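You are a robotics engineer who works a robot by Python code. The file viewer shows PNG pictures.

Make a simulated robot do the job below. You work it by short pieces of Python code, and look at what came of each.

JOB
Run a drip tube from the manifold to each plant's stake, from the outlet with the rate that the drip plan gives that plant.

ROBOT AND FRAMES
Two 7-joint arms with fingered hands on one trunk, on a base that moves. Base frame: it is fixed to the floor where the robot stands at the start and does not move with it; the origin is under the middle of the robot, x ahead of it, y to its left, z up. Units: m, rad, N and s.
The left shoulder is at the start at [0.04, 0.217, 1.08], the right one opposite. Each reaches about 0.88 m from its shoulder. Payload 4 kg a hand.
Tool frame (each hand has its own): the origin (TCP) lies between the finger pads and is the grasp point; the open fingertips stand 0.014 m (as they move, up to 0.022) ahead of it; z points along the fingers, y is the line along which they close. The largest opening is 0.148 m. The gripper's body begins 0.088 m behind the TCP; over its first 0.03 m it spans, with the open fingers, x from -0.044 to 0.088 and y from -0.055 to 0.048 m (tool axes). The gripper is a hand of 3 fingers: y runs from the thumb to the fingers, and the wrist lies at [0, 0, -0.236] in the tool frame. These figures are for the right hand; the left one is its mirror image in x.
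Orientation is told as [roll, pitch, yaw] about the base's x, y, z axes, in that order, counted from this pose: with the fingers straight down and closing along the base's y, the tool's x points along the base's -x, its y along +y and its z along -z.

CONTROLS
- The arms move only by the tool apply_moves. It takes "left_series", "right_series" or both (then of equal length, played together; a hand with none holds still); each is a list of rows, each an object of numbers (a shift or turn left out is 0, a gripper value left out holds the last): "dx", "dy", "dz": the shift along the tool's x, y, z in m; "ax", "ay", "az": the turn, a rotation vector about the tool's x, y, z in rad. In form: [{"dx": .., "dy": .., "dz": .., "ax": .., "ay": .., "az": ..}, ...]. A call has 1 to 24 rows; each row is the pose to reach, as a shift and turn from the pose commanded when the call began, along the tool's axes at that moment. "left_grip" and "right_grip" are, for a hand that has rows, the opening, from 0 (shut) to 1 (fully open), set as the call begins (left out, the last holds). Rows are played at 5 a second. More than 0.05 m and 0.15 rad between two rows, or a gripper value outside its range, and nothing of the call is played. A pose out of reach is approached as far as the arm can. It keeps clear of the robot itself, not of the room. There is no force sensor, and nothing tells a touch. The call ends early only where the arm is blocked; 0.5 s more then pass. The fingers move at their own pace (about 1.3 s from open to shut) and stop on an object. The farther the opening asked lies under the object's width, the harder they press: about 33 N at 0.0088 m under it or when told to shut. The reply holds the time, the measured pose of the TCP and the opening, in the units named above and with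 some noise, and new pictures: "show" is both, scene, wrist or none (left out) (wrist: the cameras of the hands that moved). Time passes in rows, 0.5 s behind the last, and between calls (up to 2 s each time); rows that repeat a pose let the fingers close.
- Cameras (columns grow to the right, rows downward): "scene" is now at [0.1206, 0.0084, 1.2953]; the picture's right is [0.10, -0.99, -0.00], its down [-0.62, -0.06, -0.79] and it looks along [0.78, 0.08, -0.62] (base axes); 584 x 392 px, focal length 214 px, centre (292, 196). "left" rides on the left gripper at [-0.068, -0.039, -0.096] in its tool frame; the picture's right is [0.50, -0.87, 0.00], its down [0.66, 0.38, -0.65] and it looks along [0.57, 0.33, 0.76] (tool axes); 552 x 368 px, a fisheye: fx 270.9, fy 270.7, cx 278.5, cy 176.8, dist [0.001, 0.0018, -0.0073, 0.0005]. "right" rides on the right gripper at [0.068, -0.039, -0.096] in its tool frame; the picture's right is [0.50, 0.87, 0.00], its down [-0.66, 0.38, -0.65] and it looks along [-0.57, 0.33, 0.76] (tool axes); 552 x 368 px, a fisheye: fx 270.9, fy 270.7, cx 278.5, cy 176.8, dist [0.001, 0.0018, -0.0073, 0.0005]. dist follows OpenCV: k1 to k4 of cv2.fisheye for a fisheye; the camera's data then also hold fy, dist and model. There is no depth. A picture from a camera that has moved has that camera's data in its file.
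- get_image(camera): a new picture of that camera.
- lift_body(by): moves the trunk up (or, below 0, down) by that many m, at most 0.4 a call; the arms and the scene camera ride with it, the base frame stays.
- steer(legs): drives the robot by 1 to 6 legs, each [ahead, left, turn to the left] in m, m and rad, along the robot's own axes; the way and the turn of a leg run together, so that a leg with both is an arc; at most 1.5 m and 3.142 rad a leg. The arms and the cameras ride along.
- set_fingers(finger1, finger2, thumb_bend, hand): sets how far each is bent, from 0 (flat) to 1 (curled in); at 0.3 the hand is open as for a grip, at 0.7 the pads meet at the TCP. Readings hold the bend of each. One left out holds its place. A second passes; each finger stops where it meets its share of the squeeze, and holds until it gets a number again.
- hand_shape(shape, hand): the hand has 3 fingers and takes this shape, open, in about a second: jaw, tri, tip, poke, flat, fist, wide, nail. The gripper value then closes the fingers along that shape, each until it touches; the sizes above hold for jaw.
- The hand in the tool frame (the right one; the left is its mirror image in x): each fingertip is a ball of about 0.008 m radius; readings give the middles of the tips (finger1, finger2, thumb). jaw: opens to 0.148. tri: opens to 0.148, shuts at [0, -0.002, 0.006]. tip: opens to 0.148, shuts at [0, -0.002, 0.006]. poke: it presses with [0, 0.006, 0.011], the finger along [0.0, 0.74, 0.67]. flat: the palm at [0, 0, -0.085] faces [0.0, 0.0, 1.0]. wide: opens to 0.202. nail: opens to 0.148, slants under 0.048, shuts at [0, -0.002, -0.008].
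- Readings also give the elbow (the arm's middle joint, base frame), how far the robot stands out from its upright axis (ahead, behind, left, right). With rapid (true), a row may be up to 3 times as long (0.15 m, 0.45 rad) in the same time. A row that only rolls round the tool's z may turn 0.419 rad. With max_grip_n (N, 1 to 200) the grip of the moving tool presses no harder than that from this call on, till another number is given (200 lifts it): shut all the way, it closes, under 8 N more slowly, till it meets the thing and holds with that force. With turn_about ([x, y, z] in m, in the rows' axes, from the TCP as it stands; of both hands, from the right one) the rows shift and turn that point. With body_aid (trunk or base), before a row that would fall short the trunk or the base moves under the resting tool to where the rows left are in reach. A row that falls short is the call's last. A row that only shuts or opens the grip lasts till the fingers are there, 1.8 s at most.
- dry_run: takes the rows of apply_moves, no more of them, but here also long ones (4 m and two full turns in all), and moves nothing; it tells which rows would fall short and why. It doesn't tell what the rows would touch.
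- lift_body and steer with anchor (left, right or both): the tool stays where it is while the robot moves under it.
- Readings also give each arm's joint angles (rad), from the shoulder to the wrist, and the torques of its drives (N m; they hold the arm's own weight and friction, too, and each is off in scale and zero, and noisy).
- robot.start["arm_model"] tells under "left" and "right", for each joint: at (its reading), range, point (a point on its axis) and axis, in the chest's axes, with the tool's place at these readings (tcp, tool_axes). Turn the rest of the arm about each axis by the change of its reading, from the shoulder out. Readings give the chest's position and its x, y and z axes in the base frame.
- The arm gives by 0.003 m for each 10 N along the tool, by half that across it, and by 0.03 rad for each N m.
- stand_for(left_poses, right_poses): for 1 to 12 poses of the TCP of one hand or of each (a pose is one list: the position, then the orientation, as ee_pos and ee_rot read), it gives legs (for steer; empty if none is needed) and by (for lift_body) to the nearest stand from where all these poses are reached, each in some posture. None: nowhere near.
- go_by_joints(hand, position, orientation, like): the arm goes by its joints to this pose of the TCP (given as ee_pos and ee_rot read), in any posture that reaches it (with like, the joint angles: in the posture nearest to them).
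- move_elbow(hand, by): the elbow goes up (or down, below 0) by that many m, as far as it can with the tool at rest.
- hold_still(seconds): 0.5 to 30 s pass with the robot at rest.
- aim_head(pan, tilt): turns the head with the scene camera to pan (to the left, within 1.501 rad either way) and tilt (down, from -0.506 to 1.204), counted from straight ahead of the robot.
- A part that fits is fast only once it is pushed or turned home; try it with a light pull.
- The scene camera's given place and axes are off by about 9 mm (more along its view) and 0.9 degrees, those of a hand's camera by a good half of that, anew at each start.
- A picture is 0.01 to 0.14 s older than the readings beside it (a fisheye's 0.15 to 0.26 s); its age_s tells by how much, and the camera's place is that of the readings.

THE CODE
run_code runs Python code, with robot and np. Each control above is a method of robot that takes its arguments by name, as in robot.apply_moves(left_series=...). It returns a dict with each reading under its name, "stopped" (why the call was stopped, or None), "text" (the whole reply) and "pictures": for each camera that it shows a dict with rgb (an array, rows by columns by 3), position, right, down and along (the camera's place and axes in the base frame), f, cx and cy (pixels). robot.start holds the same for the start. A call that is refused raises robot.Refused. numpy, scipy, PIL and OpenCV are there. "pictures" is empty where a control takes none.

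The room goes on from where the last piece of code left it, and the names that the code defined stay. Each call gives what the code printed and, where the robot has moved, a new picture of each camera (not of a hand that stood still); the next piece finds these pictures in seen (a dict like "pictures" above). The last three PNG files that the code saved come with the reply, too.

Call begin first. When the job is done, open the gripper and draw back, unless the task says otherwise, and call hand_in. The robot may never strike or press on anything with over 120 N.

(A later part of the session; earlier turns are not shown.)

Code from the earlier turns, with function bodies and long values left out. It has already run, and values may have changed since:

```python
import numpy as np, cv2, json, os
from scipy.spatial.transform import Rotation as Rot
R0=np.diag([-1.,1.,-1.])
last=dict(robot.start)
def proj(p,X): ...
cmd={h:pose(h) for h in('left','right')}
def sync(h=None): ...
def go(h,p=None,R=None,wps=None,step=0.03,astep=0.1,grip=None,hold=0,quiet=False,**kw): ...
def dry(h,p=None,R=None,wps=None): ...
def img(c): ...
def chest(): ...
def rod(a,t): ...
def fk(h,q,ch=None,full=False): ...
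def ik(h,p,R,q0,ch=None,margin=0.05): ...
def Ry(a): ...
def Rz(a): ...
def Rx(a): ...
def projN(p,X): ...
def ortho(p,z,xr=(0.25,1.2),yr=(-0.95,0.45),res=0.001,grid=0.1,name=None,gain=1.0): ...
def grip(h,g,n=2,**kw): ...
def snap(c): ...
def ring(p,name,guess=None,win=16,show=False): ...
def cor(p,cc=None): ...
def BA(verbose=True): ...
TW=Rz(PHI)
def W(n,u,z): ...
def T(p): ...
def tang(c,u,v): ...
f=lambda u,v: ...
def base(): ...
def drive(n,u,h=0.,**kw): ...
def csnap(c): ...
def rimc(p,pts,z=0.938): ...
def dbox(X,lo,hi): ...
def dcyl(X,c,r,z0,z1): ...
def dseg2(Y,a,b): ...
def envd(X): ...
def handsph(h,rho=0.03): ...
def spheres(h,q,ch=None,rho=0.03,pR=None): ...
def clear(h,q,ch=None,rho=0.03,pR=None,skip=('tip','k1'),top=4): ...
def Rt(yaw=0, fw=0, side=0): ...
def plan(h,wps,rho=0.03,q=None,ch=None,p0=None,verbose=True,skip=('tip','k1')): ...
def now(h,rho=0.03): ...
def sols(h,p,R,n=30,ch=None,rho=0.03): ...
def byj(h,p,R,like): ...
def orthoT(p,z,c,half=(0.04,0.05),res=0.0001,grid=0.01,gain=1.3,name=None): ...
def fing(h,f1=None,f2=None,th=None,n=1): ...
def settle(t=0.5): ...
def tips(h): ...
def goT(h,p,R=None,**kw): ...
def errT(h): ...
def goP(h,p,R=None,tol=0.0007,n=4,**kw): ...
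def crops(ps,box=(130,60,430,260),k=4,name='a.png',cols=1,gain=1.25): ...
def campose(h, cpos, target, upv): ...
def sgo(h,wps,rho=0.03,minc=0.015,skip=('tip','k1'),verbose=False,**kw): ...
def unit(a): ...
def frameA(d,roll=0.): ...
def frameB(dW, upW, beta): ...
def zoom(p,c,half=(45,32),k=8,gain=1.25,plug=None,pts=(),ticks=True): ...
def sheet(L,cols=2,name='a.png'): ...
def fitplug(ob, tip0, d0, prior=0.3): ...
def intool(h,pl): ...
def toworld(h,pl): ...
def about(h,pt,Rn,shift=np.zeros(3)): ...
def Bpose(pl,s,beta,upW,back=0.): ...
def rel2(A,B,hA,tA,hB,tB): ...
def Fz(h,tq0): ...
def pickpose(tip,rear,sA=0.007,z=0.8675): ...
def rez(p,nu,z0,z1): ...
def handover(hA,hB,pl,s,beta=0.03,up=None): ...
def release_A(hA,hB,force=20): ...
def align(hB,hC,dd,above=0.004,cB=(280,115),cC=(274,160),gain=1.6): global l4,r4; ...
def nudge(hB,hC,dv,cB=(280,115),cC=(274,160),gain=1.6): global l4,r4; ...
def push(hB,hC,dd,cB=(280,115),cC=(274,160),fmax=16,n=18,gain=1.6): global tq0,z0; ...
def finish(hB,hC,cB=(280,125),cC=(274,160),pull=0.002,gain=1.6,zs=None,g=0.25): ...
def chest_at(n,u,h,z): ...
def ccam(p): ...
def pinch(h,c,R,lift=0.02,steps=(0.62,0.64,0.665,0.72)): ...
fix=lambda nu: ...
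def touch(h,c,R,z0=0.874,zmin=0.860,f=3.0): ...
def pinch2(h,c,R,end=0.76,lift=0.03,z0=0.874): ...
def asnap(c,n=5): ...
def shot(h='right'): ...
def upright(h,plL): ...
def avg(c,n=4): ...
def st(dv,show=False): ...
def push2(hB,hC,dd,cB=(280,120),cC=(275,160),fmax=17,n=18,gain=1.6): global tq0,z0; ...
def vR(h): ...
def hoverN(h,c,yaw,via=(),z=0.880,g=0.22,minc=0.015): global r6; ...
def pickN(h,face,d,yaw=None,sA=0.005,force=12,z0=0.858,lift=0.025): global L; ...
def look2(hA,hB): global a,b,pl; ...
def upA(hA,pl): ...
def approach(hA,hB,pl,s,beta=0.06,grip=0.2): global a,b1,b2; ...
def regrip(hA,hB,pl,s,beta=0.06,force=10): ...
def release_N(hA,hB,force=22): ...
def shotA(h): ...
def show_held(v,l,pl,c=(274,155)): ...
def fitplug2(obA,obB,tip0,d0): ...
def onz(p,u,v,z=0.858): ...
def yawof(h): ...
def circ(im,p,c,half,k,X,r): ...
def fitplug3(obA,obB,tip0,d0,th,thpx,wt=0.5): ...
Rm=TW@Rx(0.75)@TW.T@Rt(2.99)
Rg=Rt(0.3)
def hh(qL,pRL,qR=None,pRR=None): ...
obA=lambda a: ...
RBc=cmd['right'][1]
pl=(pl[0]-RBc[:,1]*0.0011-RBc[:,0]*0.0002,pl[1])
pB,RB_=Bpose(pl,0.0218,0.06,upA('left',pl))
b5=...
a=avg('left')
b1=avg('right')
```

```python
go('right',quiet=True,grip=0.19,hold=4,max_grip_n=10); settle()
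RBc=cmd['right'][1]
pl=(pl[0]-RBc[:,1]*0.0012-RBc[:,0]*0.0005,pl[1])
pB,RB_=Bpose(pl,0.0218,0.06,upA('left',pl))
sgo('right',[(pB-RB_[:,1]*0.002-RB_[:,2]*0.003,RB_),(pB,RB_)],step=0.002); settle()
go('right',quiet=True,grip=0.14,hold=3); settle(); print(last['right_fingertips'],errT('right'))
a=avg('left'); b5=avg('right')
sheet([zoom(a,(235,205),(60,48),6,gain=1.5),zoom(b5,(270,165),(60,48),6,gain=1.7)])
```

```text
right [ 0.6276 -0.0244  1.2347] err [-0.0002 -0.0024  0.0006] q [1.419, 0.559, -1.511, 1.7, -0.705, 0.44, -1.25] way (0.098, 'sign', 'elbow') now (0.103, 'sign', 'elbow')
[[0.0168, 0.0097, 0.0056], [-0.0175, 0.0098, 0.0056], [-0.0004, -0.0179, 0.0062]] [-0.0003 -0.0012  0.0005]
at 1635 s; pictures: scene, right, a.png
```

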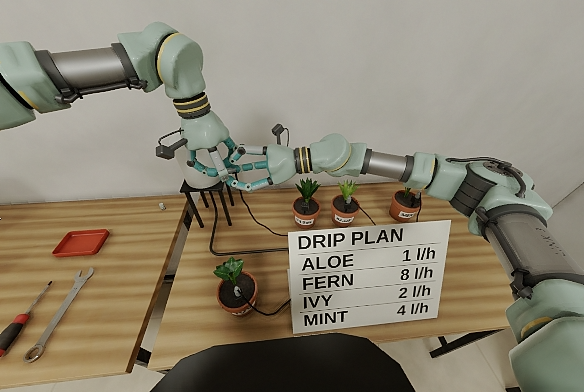

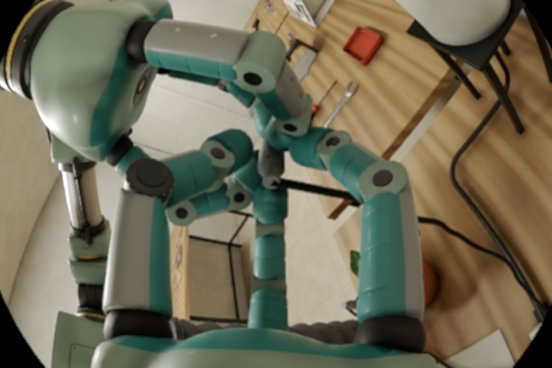

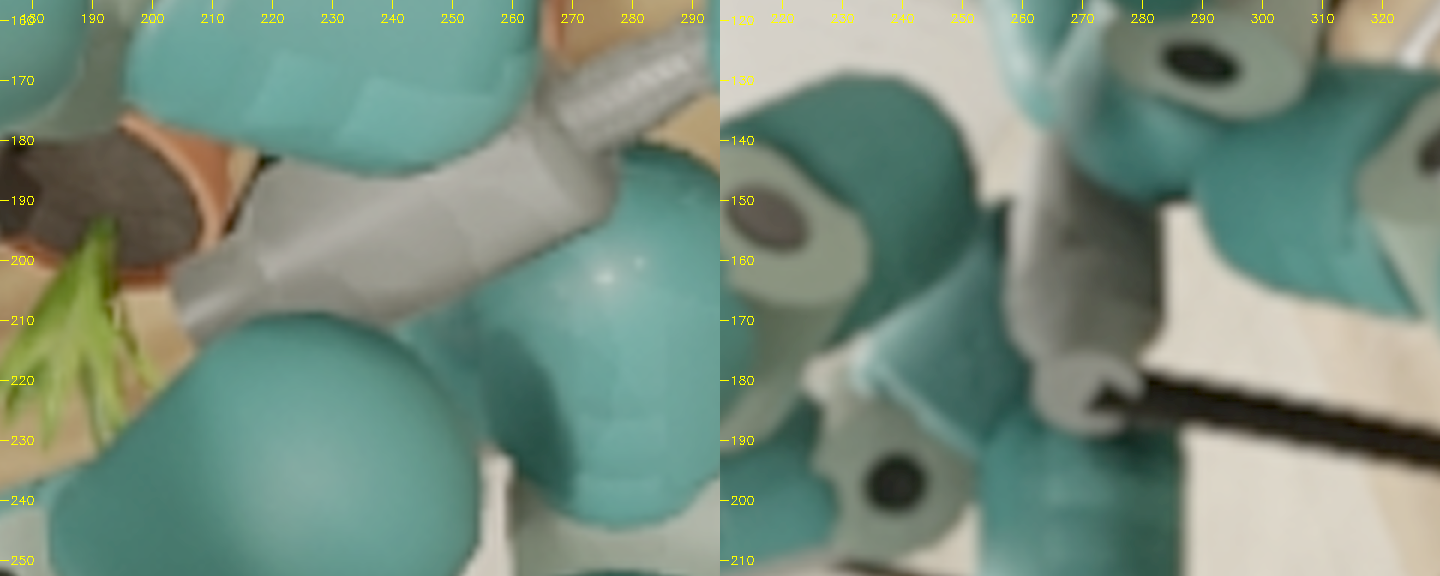

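```python
go('right',quiet=True,grip=0.0,hold=6); settle(1); print(last['right_fingertips'],last['right_gripper_width'],last['right_bend'],errT('right'),last['left_fingertips'])
a=avg('left'); b1=avg('right')
sheet([zoom(a,(235,205),(60,48),6,gain=1.5),zoom(b1,(270,165),(60,48),6,gain=1.7)])
```

```text
[[0.0101, 0.0075, 0.0073], [-0.0094, 0.0086, 0.0066], [-0.0001, -0.013, 0.0051]] 0.0078 [0.67, 0.68, 0.67] [-0.0002 -0.0018  0.0004] [[-0.0125, 0.0077, -0.0098], [0.0122, 0.0069, -0.0099], [-0.0002, -0.014, -0.0099]]
at 1638 s; pictures: scene, right, a.png
```

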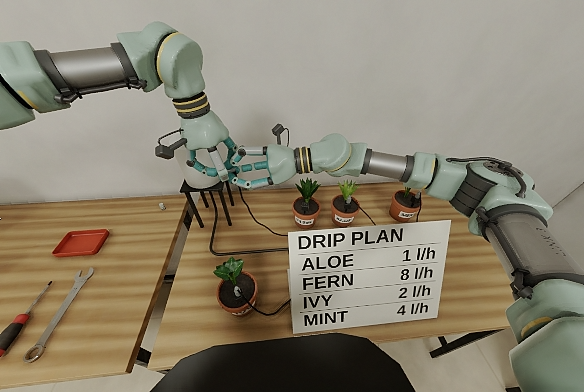

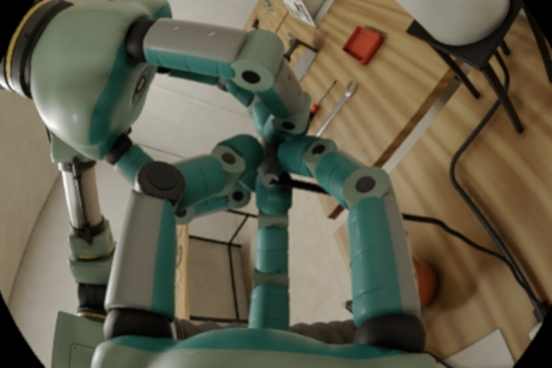

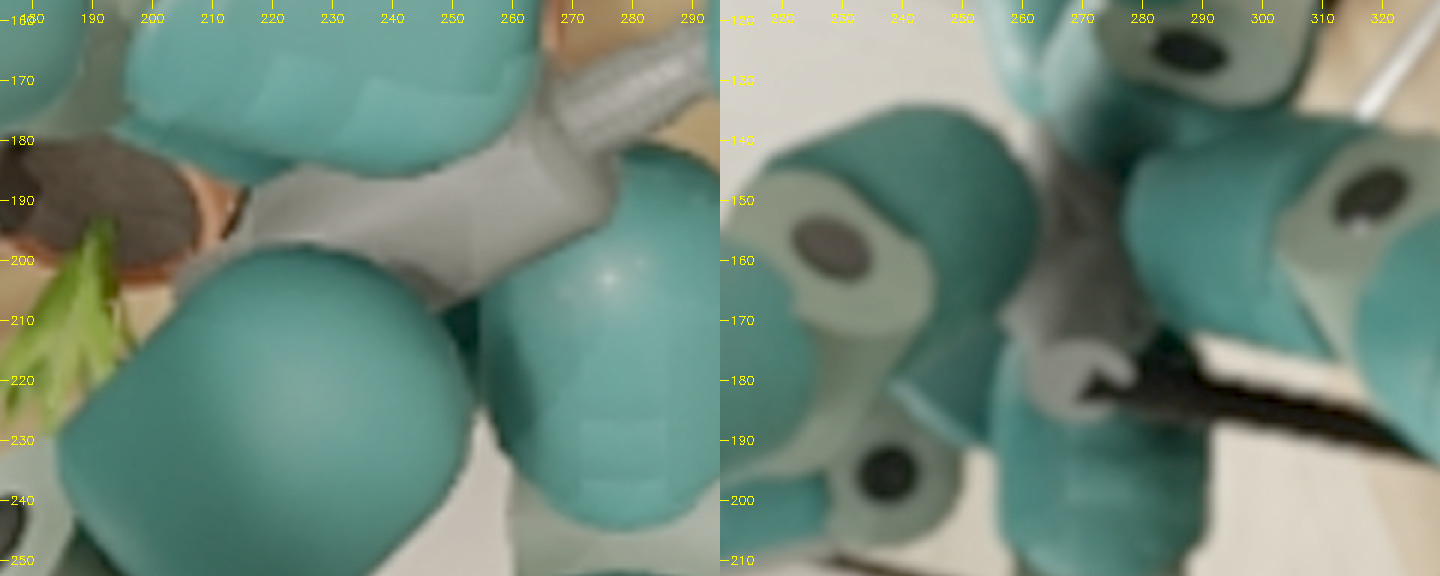

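```python
v,l=release_N('left','right')
show_held(v,l,pl)
```

```text
[[0.0103, 0.0071, 0.0068], [-0.0085, 0.0072, 0.0055], [0.0008, -0.0131, 0.0062]] 0.0076
[[0.009, 0.0078, 0.0054], [-0.0079, 0.0057, 0.0067], [0.0008, -0.0131, 0.0062]] 0.0076 [[-0.02, 0.0109, -0.0076], [0.0199, 0.0113, -0.008], [0.0008, -0.0223, -0.0079]]
left [0.633  0.0357 1.2613] err [-0.0013  0.0008  0.0002] q [2.016, 0.524, -1.773, 1.457, -1.719, 1.887, 1.759] way (0.108, 'tank', 'k2') now (0.109, 'tank', 'k2')
[[0.0099, 0.0056, 0.0067], [-0.009, 0.0065, 0.0072], [0.0007, -0.0125, 0.0047]] 0.008
at 1648 s; pictures: scene, left, a.png
```

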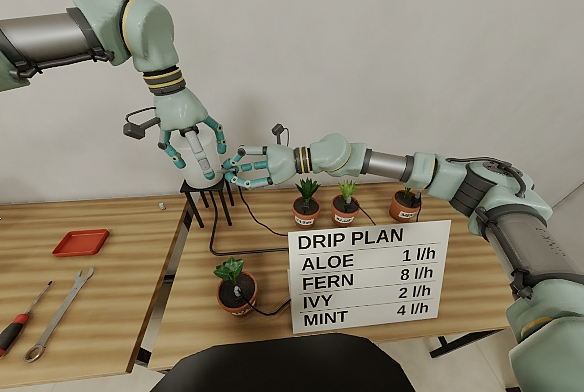

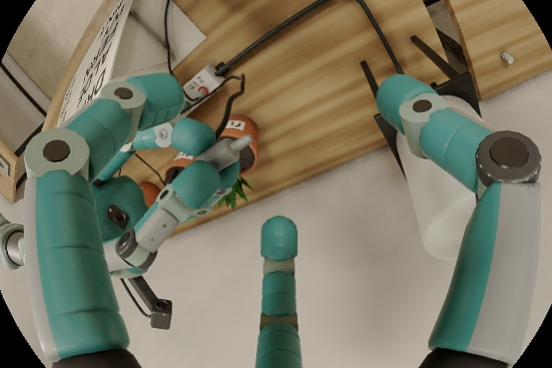

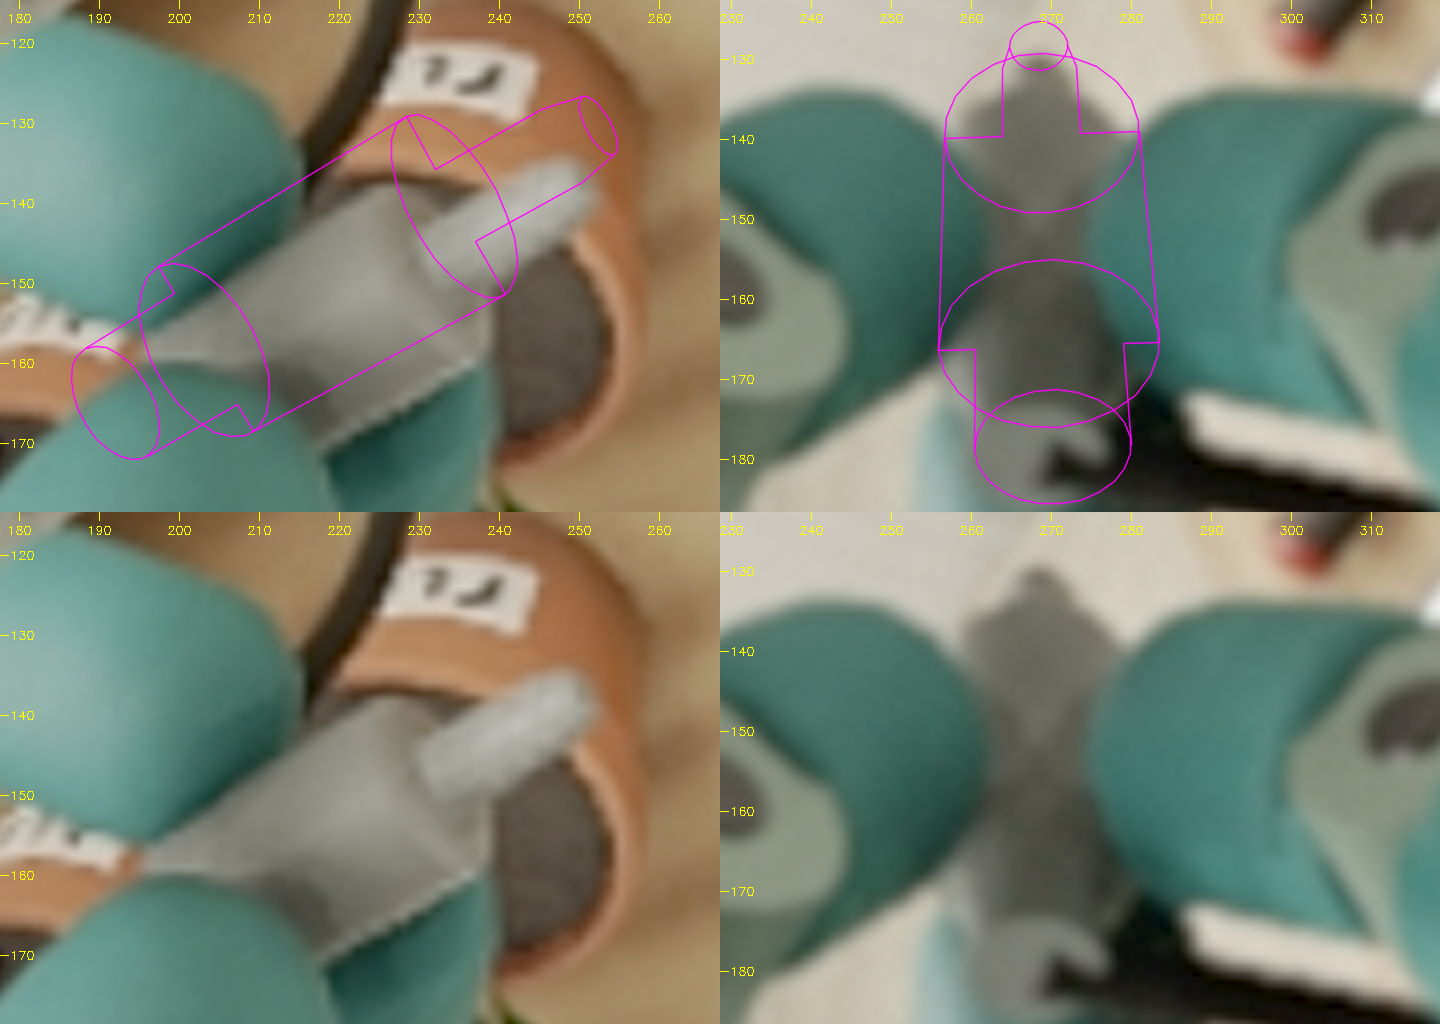

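```python
sgo('left',[(W(0.60,0.12,1.28),cmd['left'][1]),(W(0.52,0.17,1.25),Rt(2.6))],rho=0.055,grip=0.5)
wps1=[(W(0.655,-0.07,1.21),Rm),(W(0.68,-0.085,1.19),Rt(2.6,0.05)),(W(0.69,-0.085,1.18),Rt(1.5)),(W(0.705,-0.09,1.17),Rg)]
wps2=[(W(0.72,-0.12,1.12),Rg),(W(0.73,-0.18,1.09),Rg),(W(0.743,-0.224,1.07),Rg),(W(0.743,-0.224,1.012),Rg)]
plan('right',wps1+wps2)
```

```text
left [0.5229 0.1703 1.2507] err [0.0029 0.0003 0.0007] q [2.19, 0.932, -1.887, 1.951, -1.82, 1.979, 1.354] way (0.109, 'tank', 'k2') now (0.21, 'tank', 'k2')
[ 0.655 -0.07   1.21 ] ik 0.000 q [ 1.89  0.39 -1.96  1.43 -0.89  0.94 -1.02] elb [ 0.47 -0.44  1.43] 
   way [(0.123, 'sign', 'k2'), (0.162, 'tank', 'k2'), (0.187, 'ivy_plant', 'k2')] end [(0.126, 'sign', 'k2'), (0.149, 'tank', 'k2')]
[ 0.68  -0.085  1.19 ] ik 0.000 q [ 2.1  -0.12 -2.38  1.04 -1.06  1.42 -0.67] elb [ 0.46 -0.26  1.49] 
   way [(0.108, 'tank', 'k2'), (0.145, 'sign', 'k2'), (0.202, 'ivy_plant', 'k2')] end [(0.108, 'tank', 'k2'), (0.145, 'sign', 'k2')]
[ 0.69  -0.085  1.18 ] ik 0.000 q [ 2.06 -0.2  -2.52  0.89 -0.92  1.49  0.27] elb [ 0.46 -0.24  1.48] 
   way [(0.108, 'tank', 'k2'), (0.15, 'sign', 'k2'), (0.199, 'ivy_plant', 'k2')] end [(0.121, 'tank', 'palm'), (0.154, 'sign', 'k2')]
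[ 0.705 -0.09   1.17 ] ik 0.000 q [ 2.   -0.2  -2.51  0.78 -0.96  1.55  1.42] elb [ 0.47 -0.23  1.46] 
   way [(0.1, 'tank', 'k2'), (0.15, 'sign', 'k2'), (0.177, 'fern_plant', 'k2')] end [(0.104, 'tank', 'k2'), (0.156, 'sign', 'k2')]
[ 0.72 -0.12  1.12] ik 0.000 q [ 1.9  -0.15 -2.52  0.79 -1.    1.45  1.43] elb [ 0.48 -0.25  1.43] 
   way [(0.116, 'tank', 'k2'), (0.144, 'sign', 'k2'), (0.147, 'fern_plant', 'k2')] end [(0.118, 'fern_plant', 'k2'), (0.13, 'tank', 'k2')]
[ 0.73 -0.18  1.09] ik 0.000 q [ 1.87 -0.03 -2.52  0.87 -1.03  1.36  1.41] elb [ 0.49 -0.3   1.42] 
   way [(0.078, 'fern_plant', 'k2'), (0.128, 'fern_stake', 'k2'), (0.138, 'sign', 'k2')] end [(0.078, 'fern_plant', 'k2'), (0.128, 'fern_stake', 'k2')]
[ 0.743 -0.224  1.07 ] ik 0.000 q [ 1.82  0.04 -2.52  0.82 -1.07  1.36  1.34] elb [ 0.5  -0.32  1.4 ] 
   way [(0.055, 'fern_plant', 'k2'), (0.096, 'aloe_plant', 'k2'), (0.113, 'fern_stake', 'k2')] end [(0.055, 'fern_plant', 'k2'), (0.096, 'aloe_plant', 'k2')]
[ 0.743 -0.224  1.012] ik 0.000 q [ 1.71  0.03 -2.51  0.77 -1.08  1.29  1.36] elb [ 0.5  -0.32  1.36] 
   way [(0.004, 'fern_plant', 'k2'), (0.059, 'fern_stake', 'k2'), (0.074, 'aloe_plant', 'k2')] end [(0.004, 'fern_plant', 'k2'), (0.059, 'fern_stake', 'k2')]
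at 1651 s; pictures: scene, left
```

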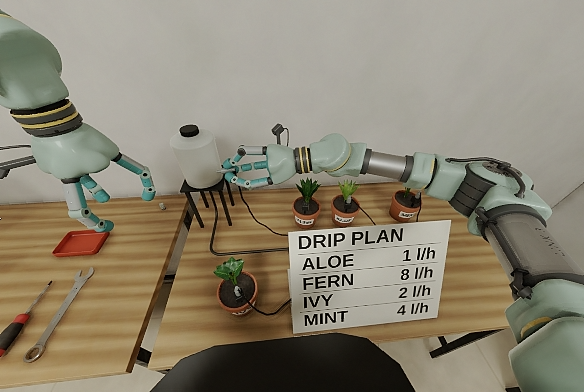

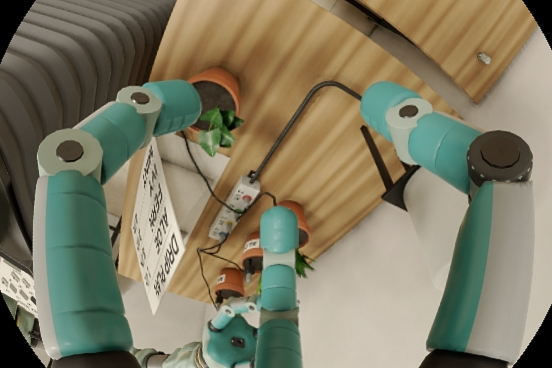

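```python
sgo('right',wps1,step=0.02,astep=0.08); settle(); s1=csnap('scene')
sgo('right',wps2[:2]+[(W(0.741,-0.222,1.085),Rg)],step=0.012); settle()
s_=csnap('scene'); r_=avg('right'); print(last['right_fingertips'])
sheet([zoom(s1,(275,215),(60,48),6),zoom(s_,(285,215),(60,48),6)],2,'b.png')
orthoT(r_,1.03,(0.76,-0.23),(0.07,0.08),res=0.0002,grid=0.02,name='a.png')
```

```text
right [ 0.7039 -0.0921  1.1713] err [-0.0011 -0.0021  0.0013] q [1.925, -0.105, -2.192, 0.827, -1.354, 1.651, 1.513] way (0.1, 'tank', 'k2') now (0.106, 'tank', 'k2')
right [ 0.7419 -0.2225  1.0835] err [ 0.0009 -0.0005 -0.0015] q [1.761, 0.136, -2.182, 0.862, -1.471, 1.517, 1.405] way (0.071, 'fern_plant', 'k2') now (0.069, 'fern_plant', 'k2')
[[0.0094, 0.0067, 0.0061], [-0.0086, 0.0054, 0.0056], [0.0008, -0.0127, 0.0056]]
at 1668 s; pictures: scene, right, b.png, a.png
```

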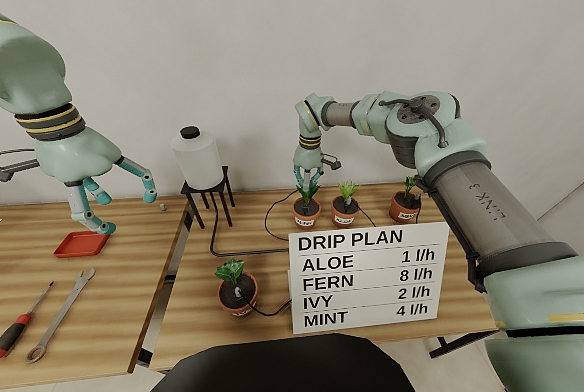

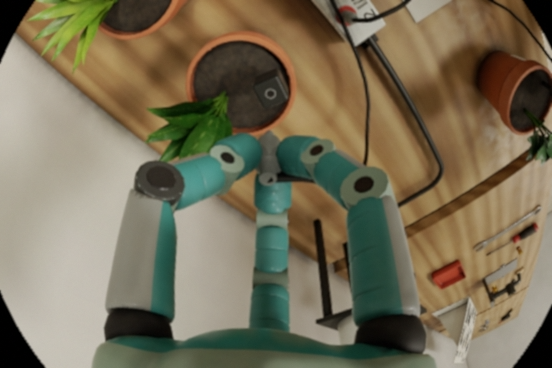

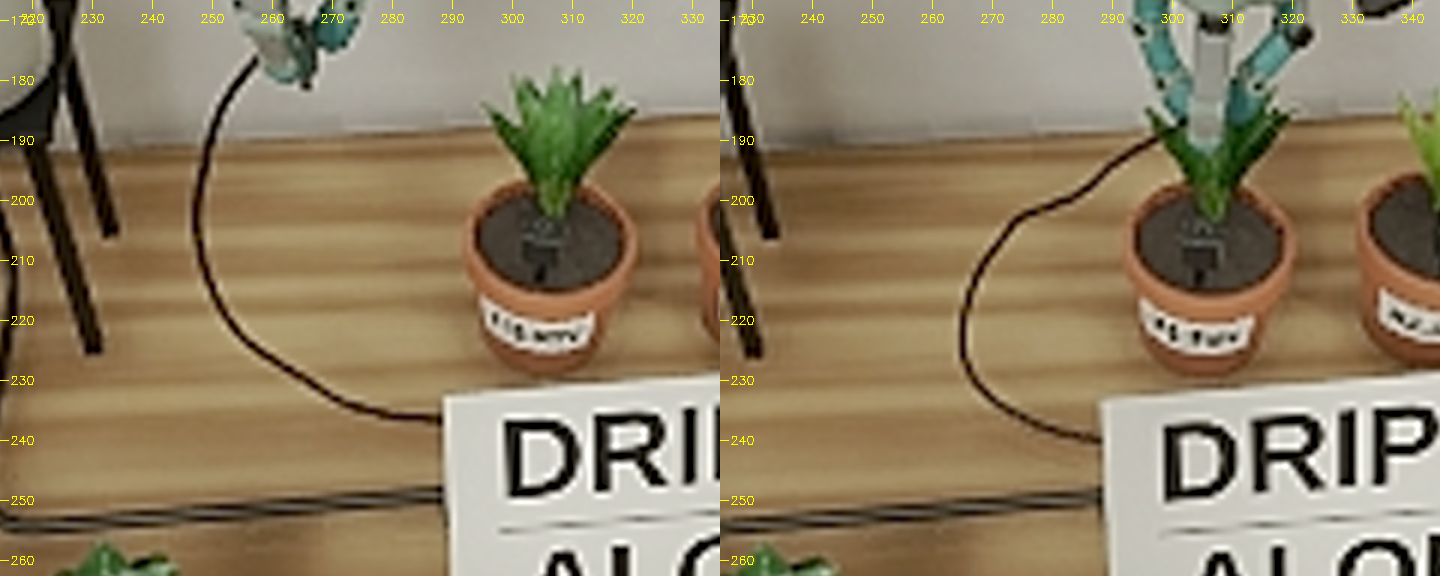

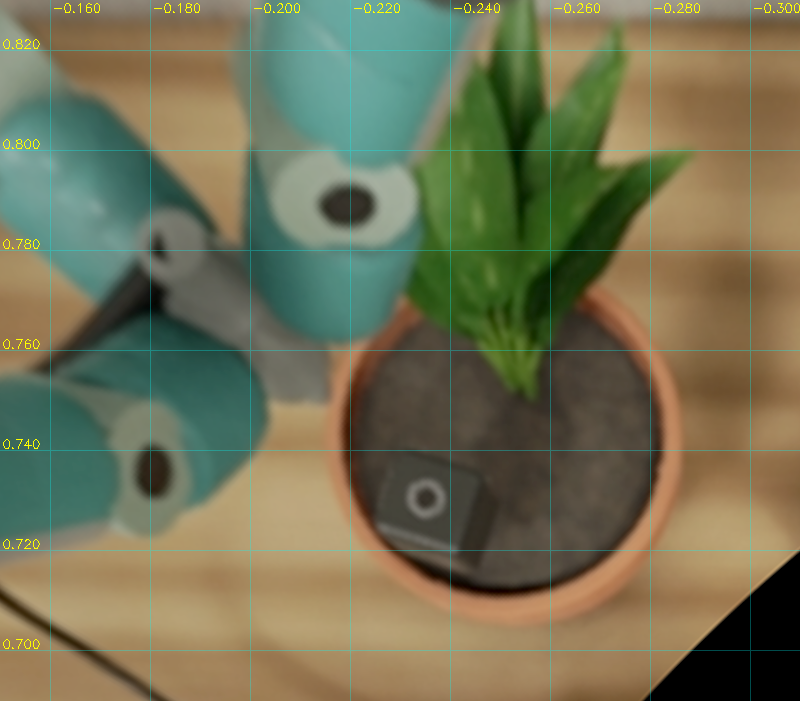

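```python
sgo('right',[(W(0.743,-0.224,1.039),Rg)],step=0.008,minc=0.01); settle()
pc,Rc=campose('left',np.array([0.59,-0.025,1.115]),[0.743,-0.224,1.0],[0,0,-1])
print(T(pc),Rot.from_matrix(TW.T@Rc@R0.T).as_euler('xyz').round(2))
wpsL=[(W(0.58,0.0,1.20),Rc),(pc+W(-0.015,0.02,0.05),Rc),(pc,Rc)]
qL=plan('left',wpsL,rho=0.055); print(hh(qL,(pc,Rc)))
```

```text
right [ 0.7427 -0.2255  1.0395] err [-0.0003 -0.0015  0.0005] q [1.679, 0.131, -2.182, 0.836, -1.484, 1.449, 1.424] way (0.026, 'fern_plant', 'k2') now (0.026, 'fern_plant', 'k2')
[ 0.658  -0.113   1.0602] [0.22 0.37 2.79]
[0.58 0.   1.2 ] ik 0.000 q [ 1.81  0.75 -1.62  2.06 -1.94  1.41  2.11] elb [0.42 0.34 1.4 ] 
   way [(0.163, 'tank', 'k2'), (0.167, 'sign', 'k2'), (0.168, 'ivy_plant', 'k2')] end [(0.163, 'tank', 'k2'), (0.167, 'sign', 'k2')]
[ 0.643  -0.093   1.1102] ik 0.000 q [ 1.62  0.45 -1.68  1.75 -2.08  1.28  2.18] elb [0.48 0.24 1.35] 
   way [(0.058, 'sign', 'k2'), (0.109, 'ivy_plant', 'k2'), (0.129, 'tank', 'k2')] end [(0.058, 'sign', 'k2'), (0.109, 'ivy_plant', 'k2')]
[ 0.658  -0.113   1.0602] ik 0.000 q [ 1.53  0.38 -1.71  1.64 -2.13  1.21  2.18] elb [0.49 0.22 1.32] 
   way [(0.055, 'sign', 'k2'), (0.089, 'ivy_plant', 'cam'), (0.13, 'tank', 'k2')] end [(0.062, 'sign', 'k2'), (0.068, 'ivy_plant', 'cam')]
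(np.float64(0.034895315672529445), 'tip', 'k2')
at 1670 s; pictures: scene, right
```

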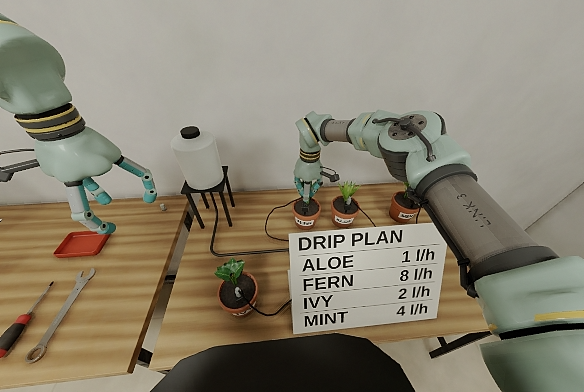

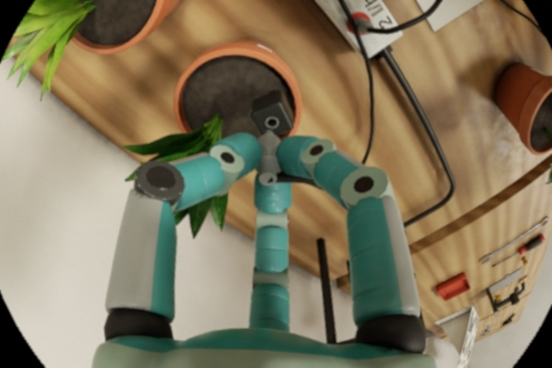

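```python
sgo('left',wpsL,rho=0.055,grip=0.5); settle(1)
l4=avg('right'); r4=avg('left')
cB=(272,122); cC=proj(r4,W(0.743,-0.224,1.0)); print(cC)
sheet([zoom(l4,cB,(36,28),10,gain=1.9),zoom(r4,cC,(36,28),10,gain=1.9)])
```

```text
left [ 0.6613 -0.1142  1.0631] err [ 0.0033 -0.0012  0.0029] q [1.539, 0.386, -1.709, 1.656, -2.126, 1.208, 2.185] way (0.055, 'sign', 'k2') now (0.063, 'sign', 'k2')
[279.2823 172.0289]
at 1675 s; pictures: scene, left, a.png
```

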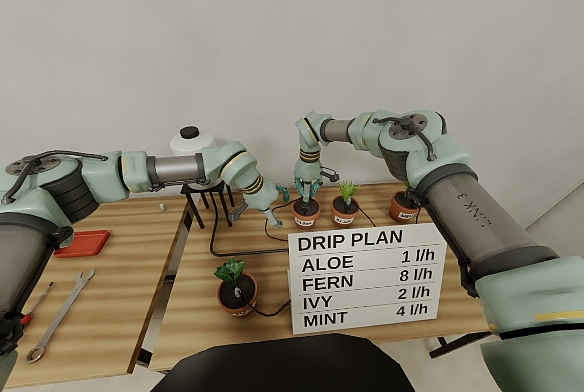

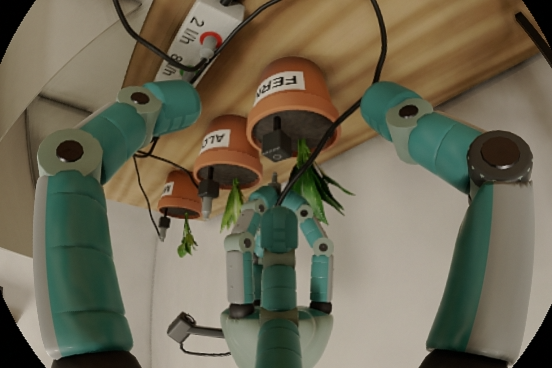

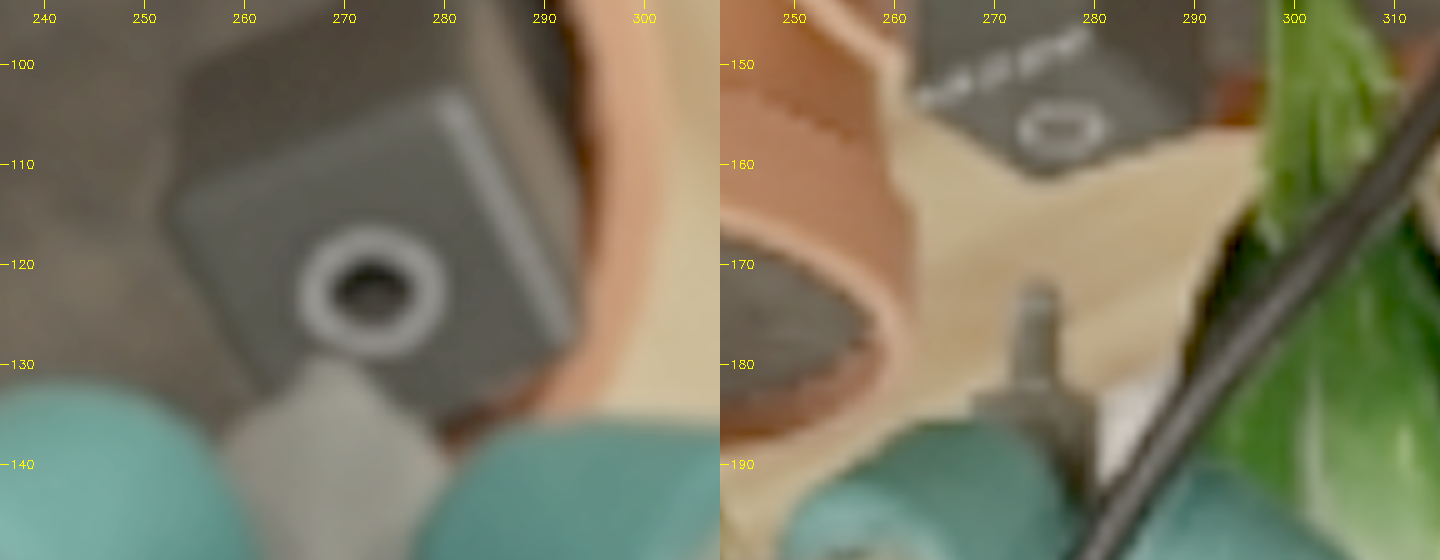

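```python
dd=rel2(l4,r4,(272.8,122.7),(268.3,131.8),(276.8,156.5),(274.4,172.6))
nudge('right','left',(-dd[0],-dd[1],0.005-dd[2]),(272,128),(277,163),gain=1.9)
```

```text
hole [ 0.7419 -0.2223  0.9858] tip-hole mm [-0.0515 -3.6866 16.3135] [array([ 2. , -4.3]), array([2.7, 1.7])] [array([ 2. , -4.6]), array([2.6, 1.8])]
cmd [ 0.7431 -0.2203  1.0277] err [-0.0012 -0.0013  0.0006]
at 1677 s; pictures: scene, right, a.png
```

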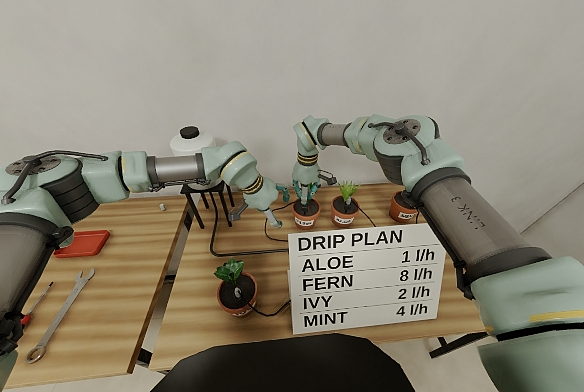

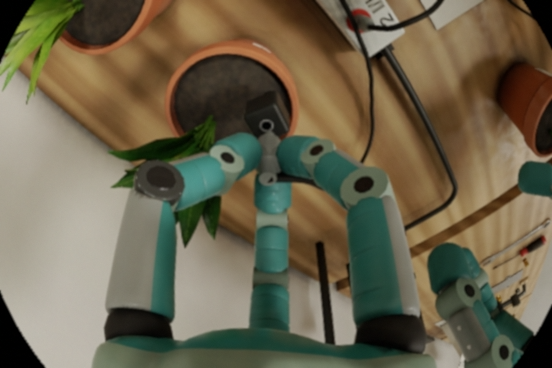

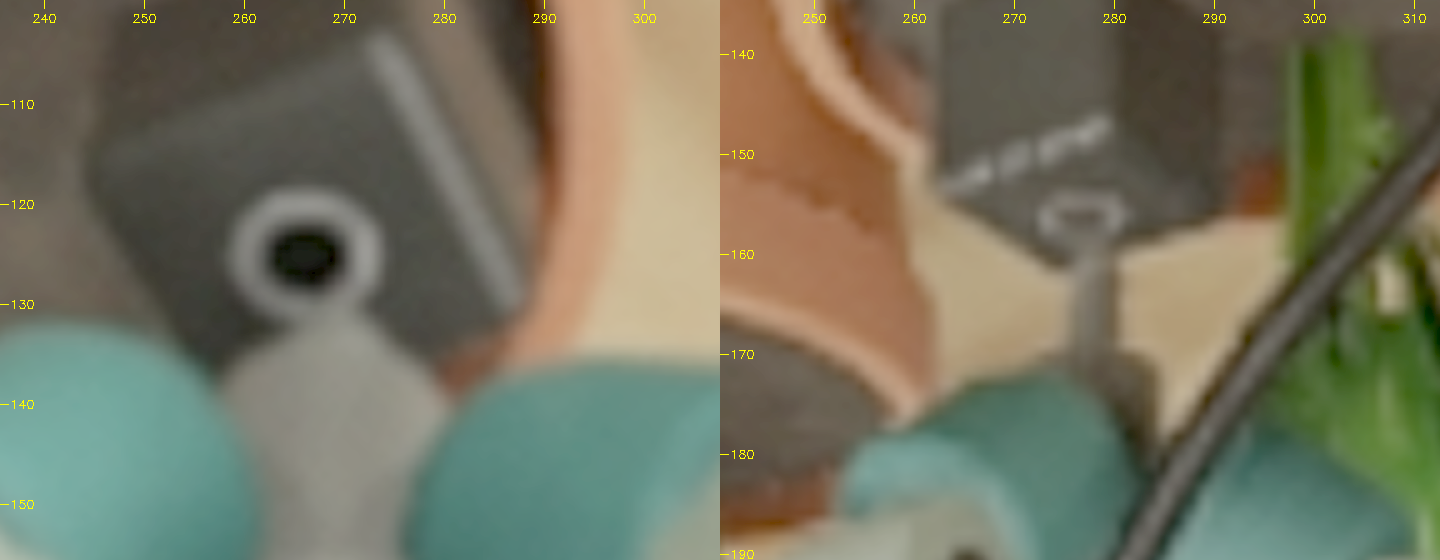

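```python
dd=rel2(l4,r4,(266.1,125.2),(268.3,131.8),(276.8,156.3),(278.1,160.0))
nudge('right','left',(-dd[0],-dd[1],0.0035-dd[2]),(272,128),(277,163),gain=1.9)
```

```text
hole [ 0.7447 -0.2241  0.9873] tip-hole mm [-0.0136  2.2464  5.1319] [array([ 0.3, -0.5]), array([0.3, 0.2])] [array([ 0.3, -0.6]), array([0.3, 0.2])]
cmd [ 0.7431 -0.2226  1.0261] err [-0.0008 -0.0015  0.0008]
at 1678 s; pictures: scene, a.png
```

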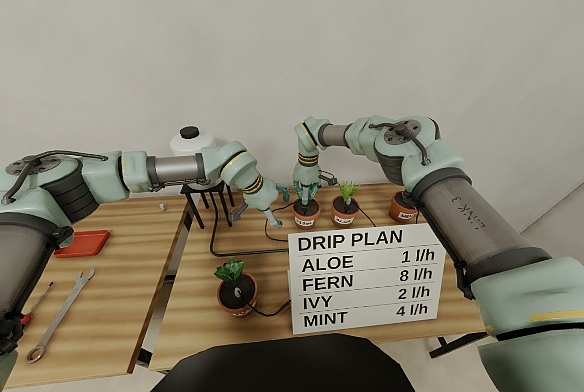

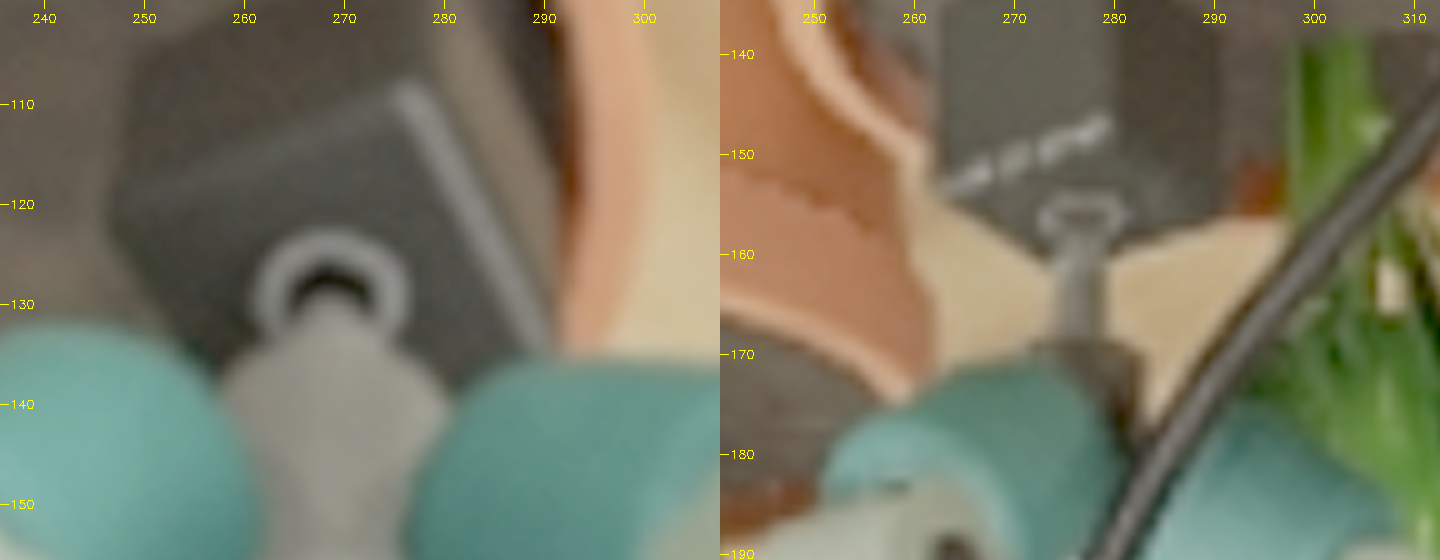

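```python
dd=rel2(l4,r4,(268.7,129.4),(268.4,131.8),(276.8,156.3),(276.7,159.0))
ok=push2('right','left',dd,(270,135),(277,160),gain=1.9)
```

```text
hole [ 0.7438 -0.2236  0.9875] tip-hole mm [ 0.0132 -0.1119  2.9848] [array([-0. ,  0.1]), array([-0.1, -0.1])] [array([-0. ,  0.1]), array([-0.1, -0.1])]
cmd -1.0 depth 1.3 [-1.  -0.9  1.2] 0.0081
cmd 1.0 depth 2.1 [-0.5 -0.2 -0.5] 0.0081
cmd 3.0 depth 3.9 [-0.3 -0.9  2.3] 0.0081
cmd 5.0 depth 4.9 [-0.3 -0.3  3.5] 0.0081
cmd 7.0 depth 6.8 [-1.8 -0.9  4.1] 0.0081
cmd 9.0 depth 8.4 [-0.1 -0.3  6. ] 0.0082
cmd 11.0 depth 9.2 [-1.9 -1.1  8.7] 0.0082
cmd 13.0 depth 11.1 [-0.8  0.1  6.7] 0.0082
cmd 15.0 depth 11.7 [-1.9 -0.7  7.1] 0.0082
cmd 17.0 depth 13.8 [-1.  -1.8 11.1] 0.0083
cmd 19.0 depth 14.1 [-2.3 -2.7 13.5] 0.0082
cmd 21.0 depth 14.3 [-1.1 -1.8 14.8] 0.0083
cmd 23.0 depth 13.6 [-1.1 -1.  19.5] 0.0083
at 1687 s; pictures: scene, right, a.png
```

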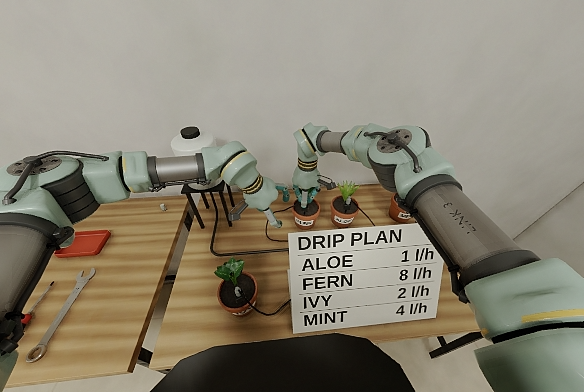

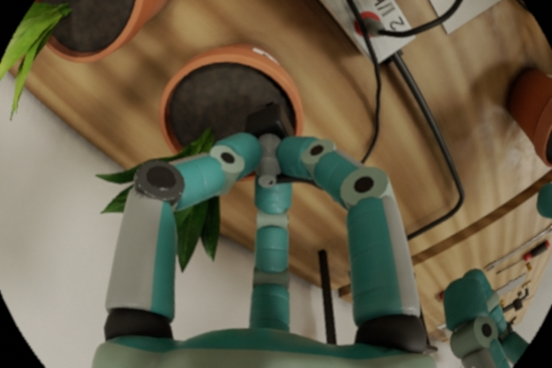

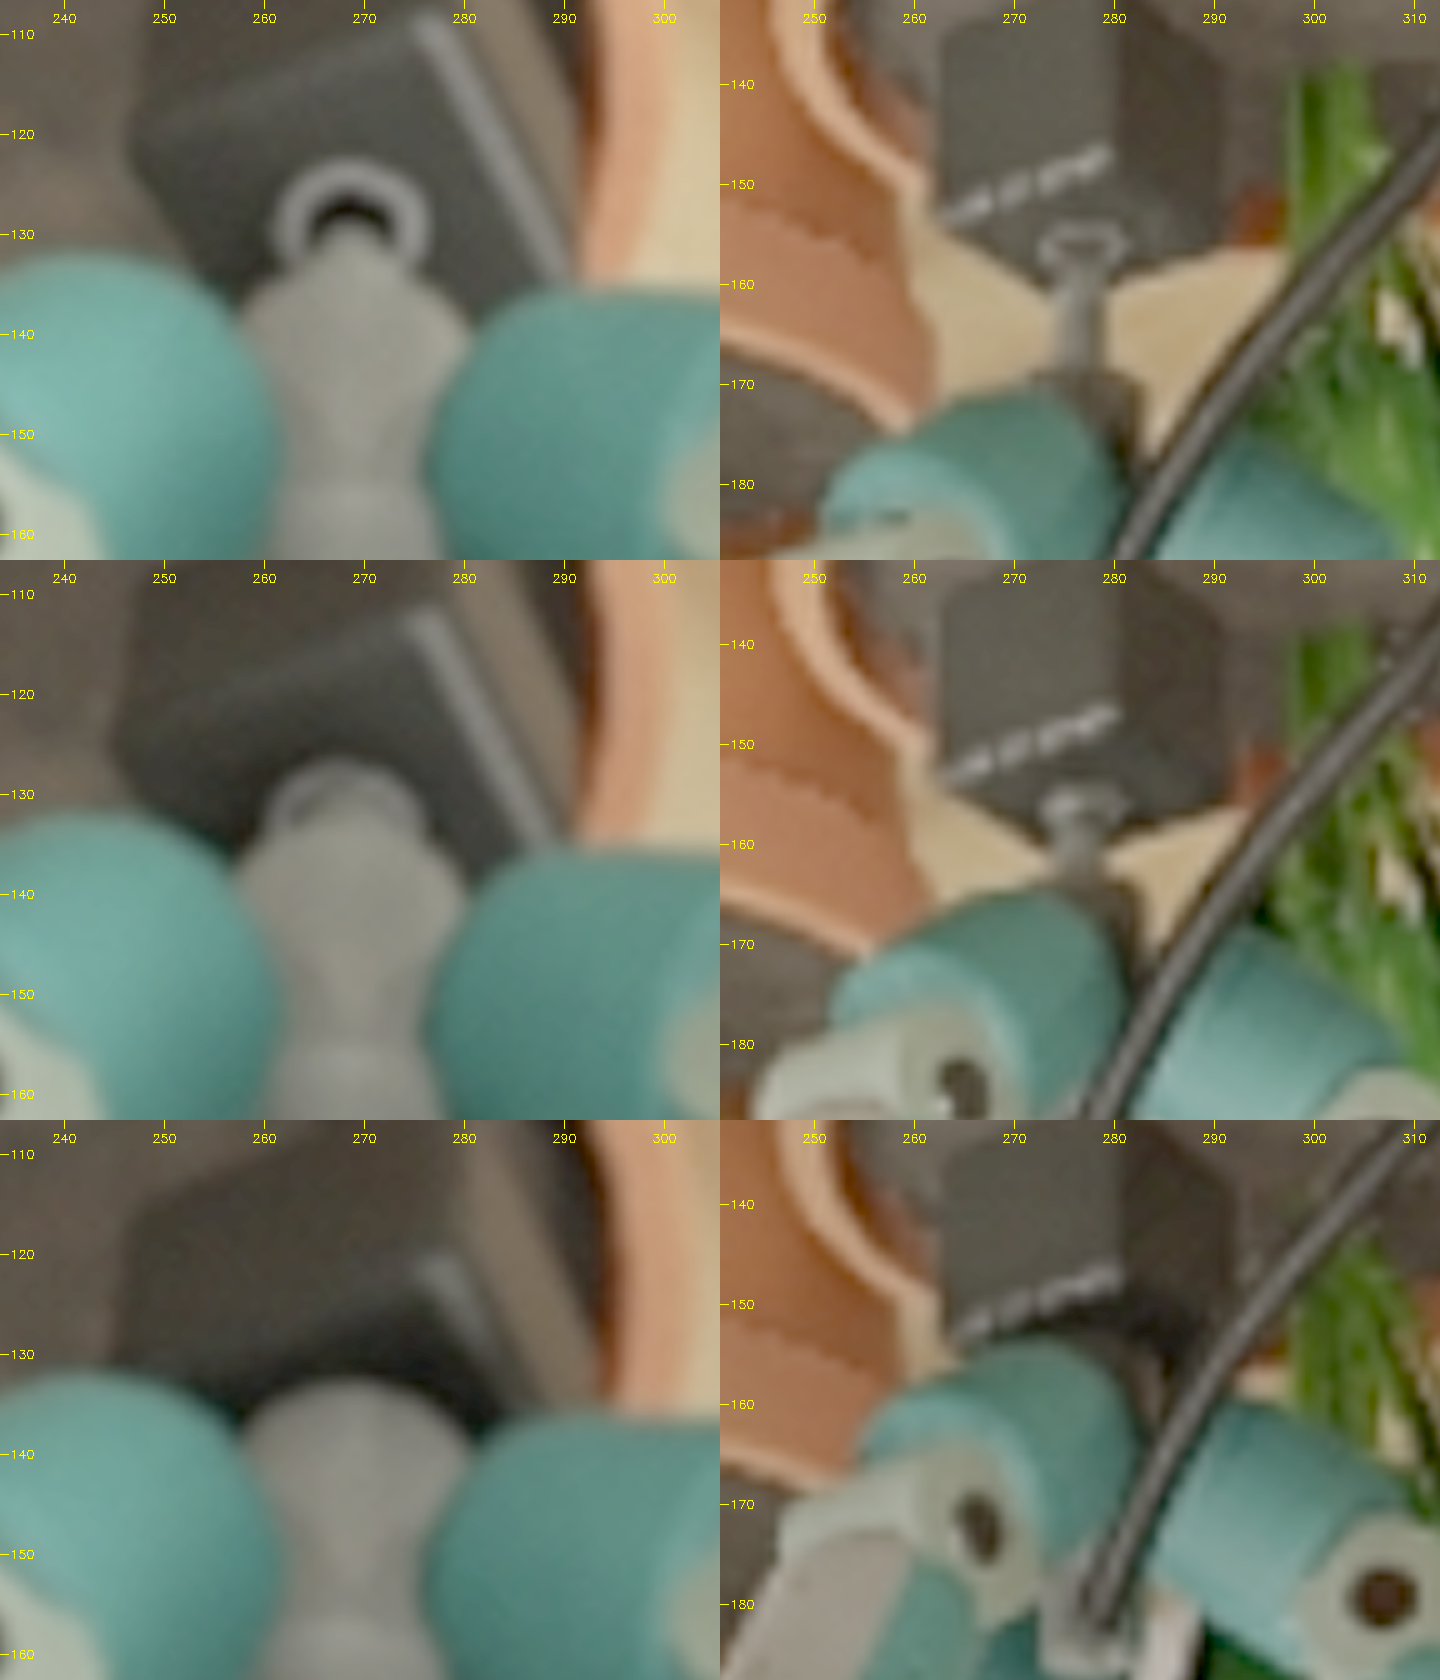

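```python
finish('right','left',(270,140),(277,160),zs=z0-0.013,g=0.2,pull=0.003,gain=1.9)
p_=cmd['right'][0]
sgo('right',[(p_+[0,0,0.035],Rg),(W(0.74,-0.224,1.085),Rg)],step=0.008,minc=-0.002); settle()
l4=avg('right'); r4=avg('left')
sheet([zoom(l4,(272,105),(45,45),8,gain=1.6),zoom(r4,(277,162),(36,36),10,gain=1.9)],2,'b.png')
```

```text
-0.003 depth 14.1 [-0.   0.8  7. ]
0.0 depth 13.3 [1.6 0.4 2.3]
0.003 depth 12.1 [ 0.7  0.5 -5.7]
-0.005 depth 13.1 [-3.   0.5  9. ]
-0.0005 depth 12.8 [0.5 1.5 0.5]
right [ 0.741  -0.2242  1.0851] err [ 0.001  -0.0002  0.0001] q [1.766, 0.148, -2.171, 0.888, -1.484, 1.511, 1.426] way (0.016, 'fern_plant', 'k2') now (0.07, 'fern_plant', 'k2')
at 1697 s; pictures: scene, right, a.png, b.png
```

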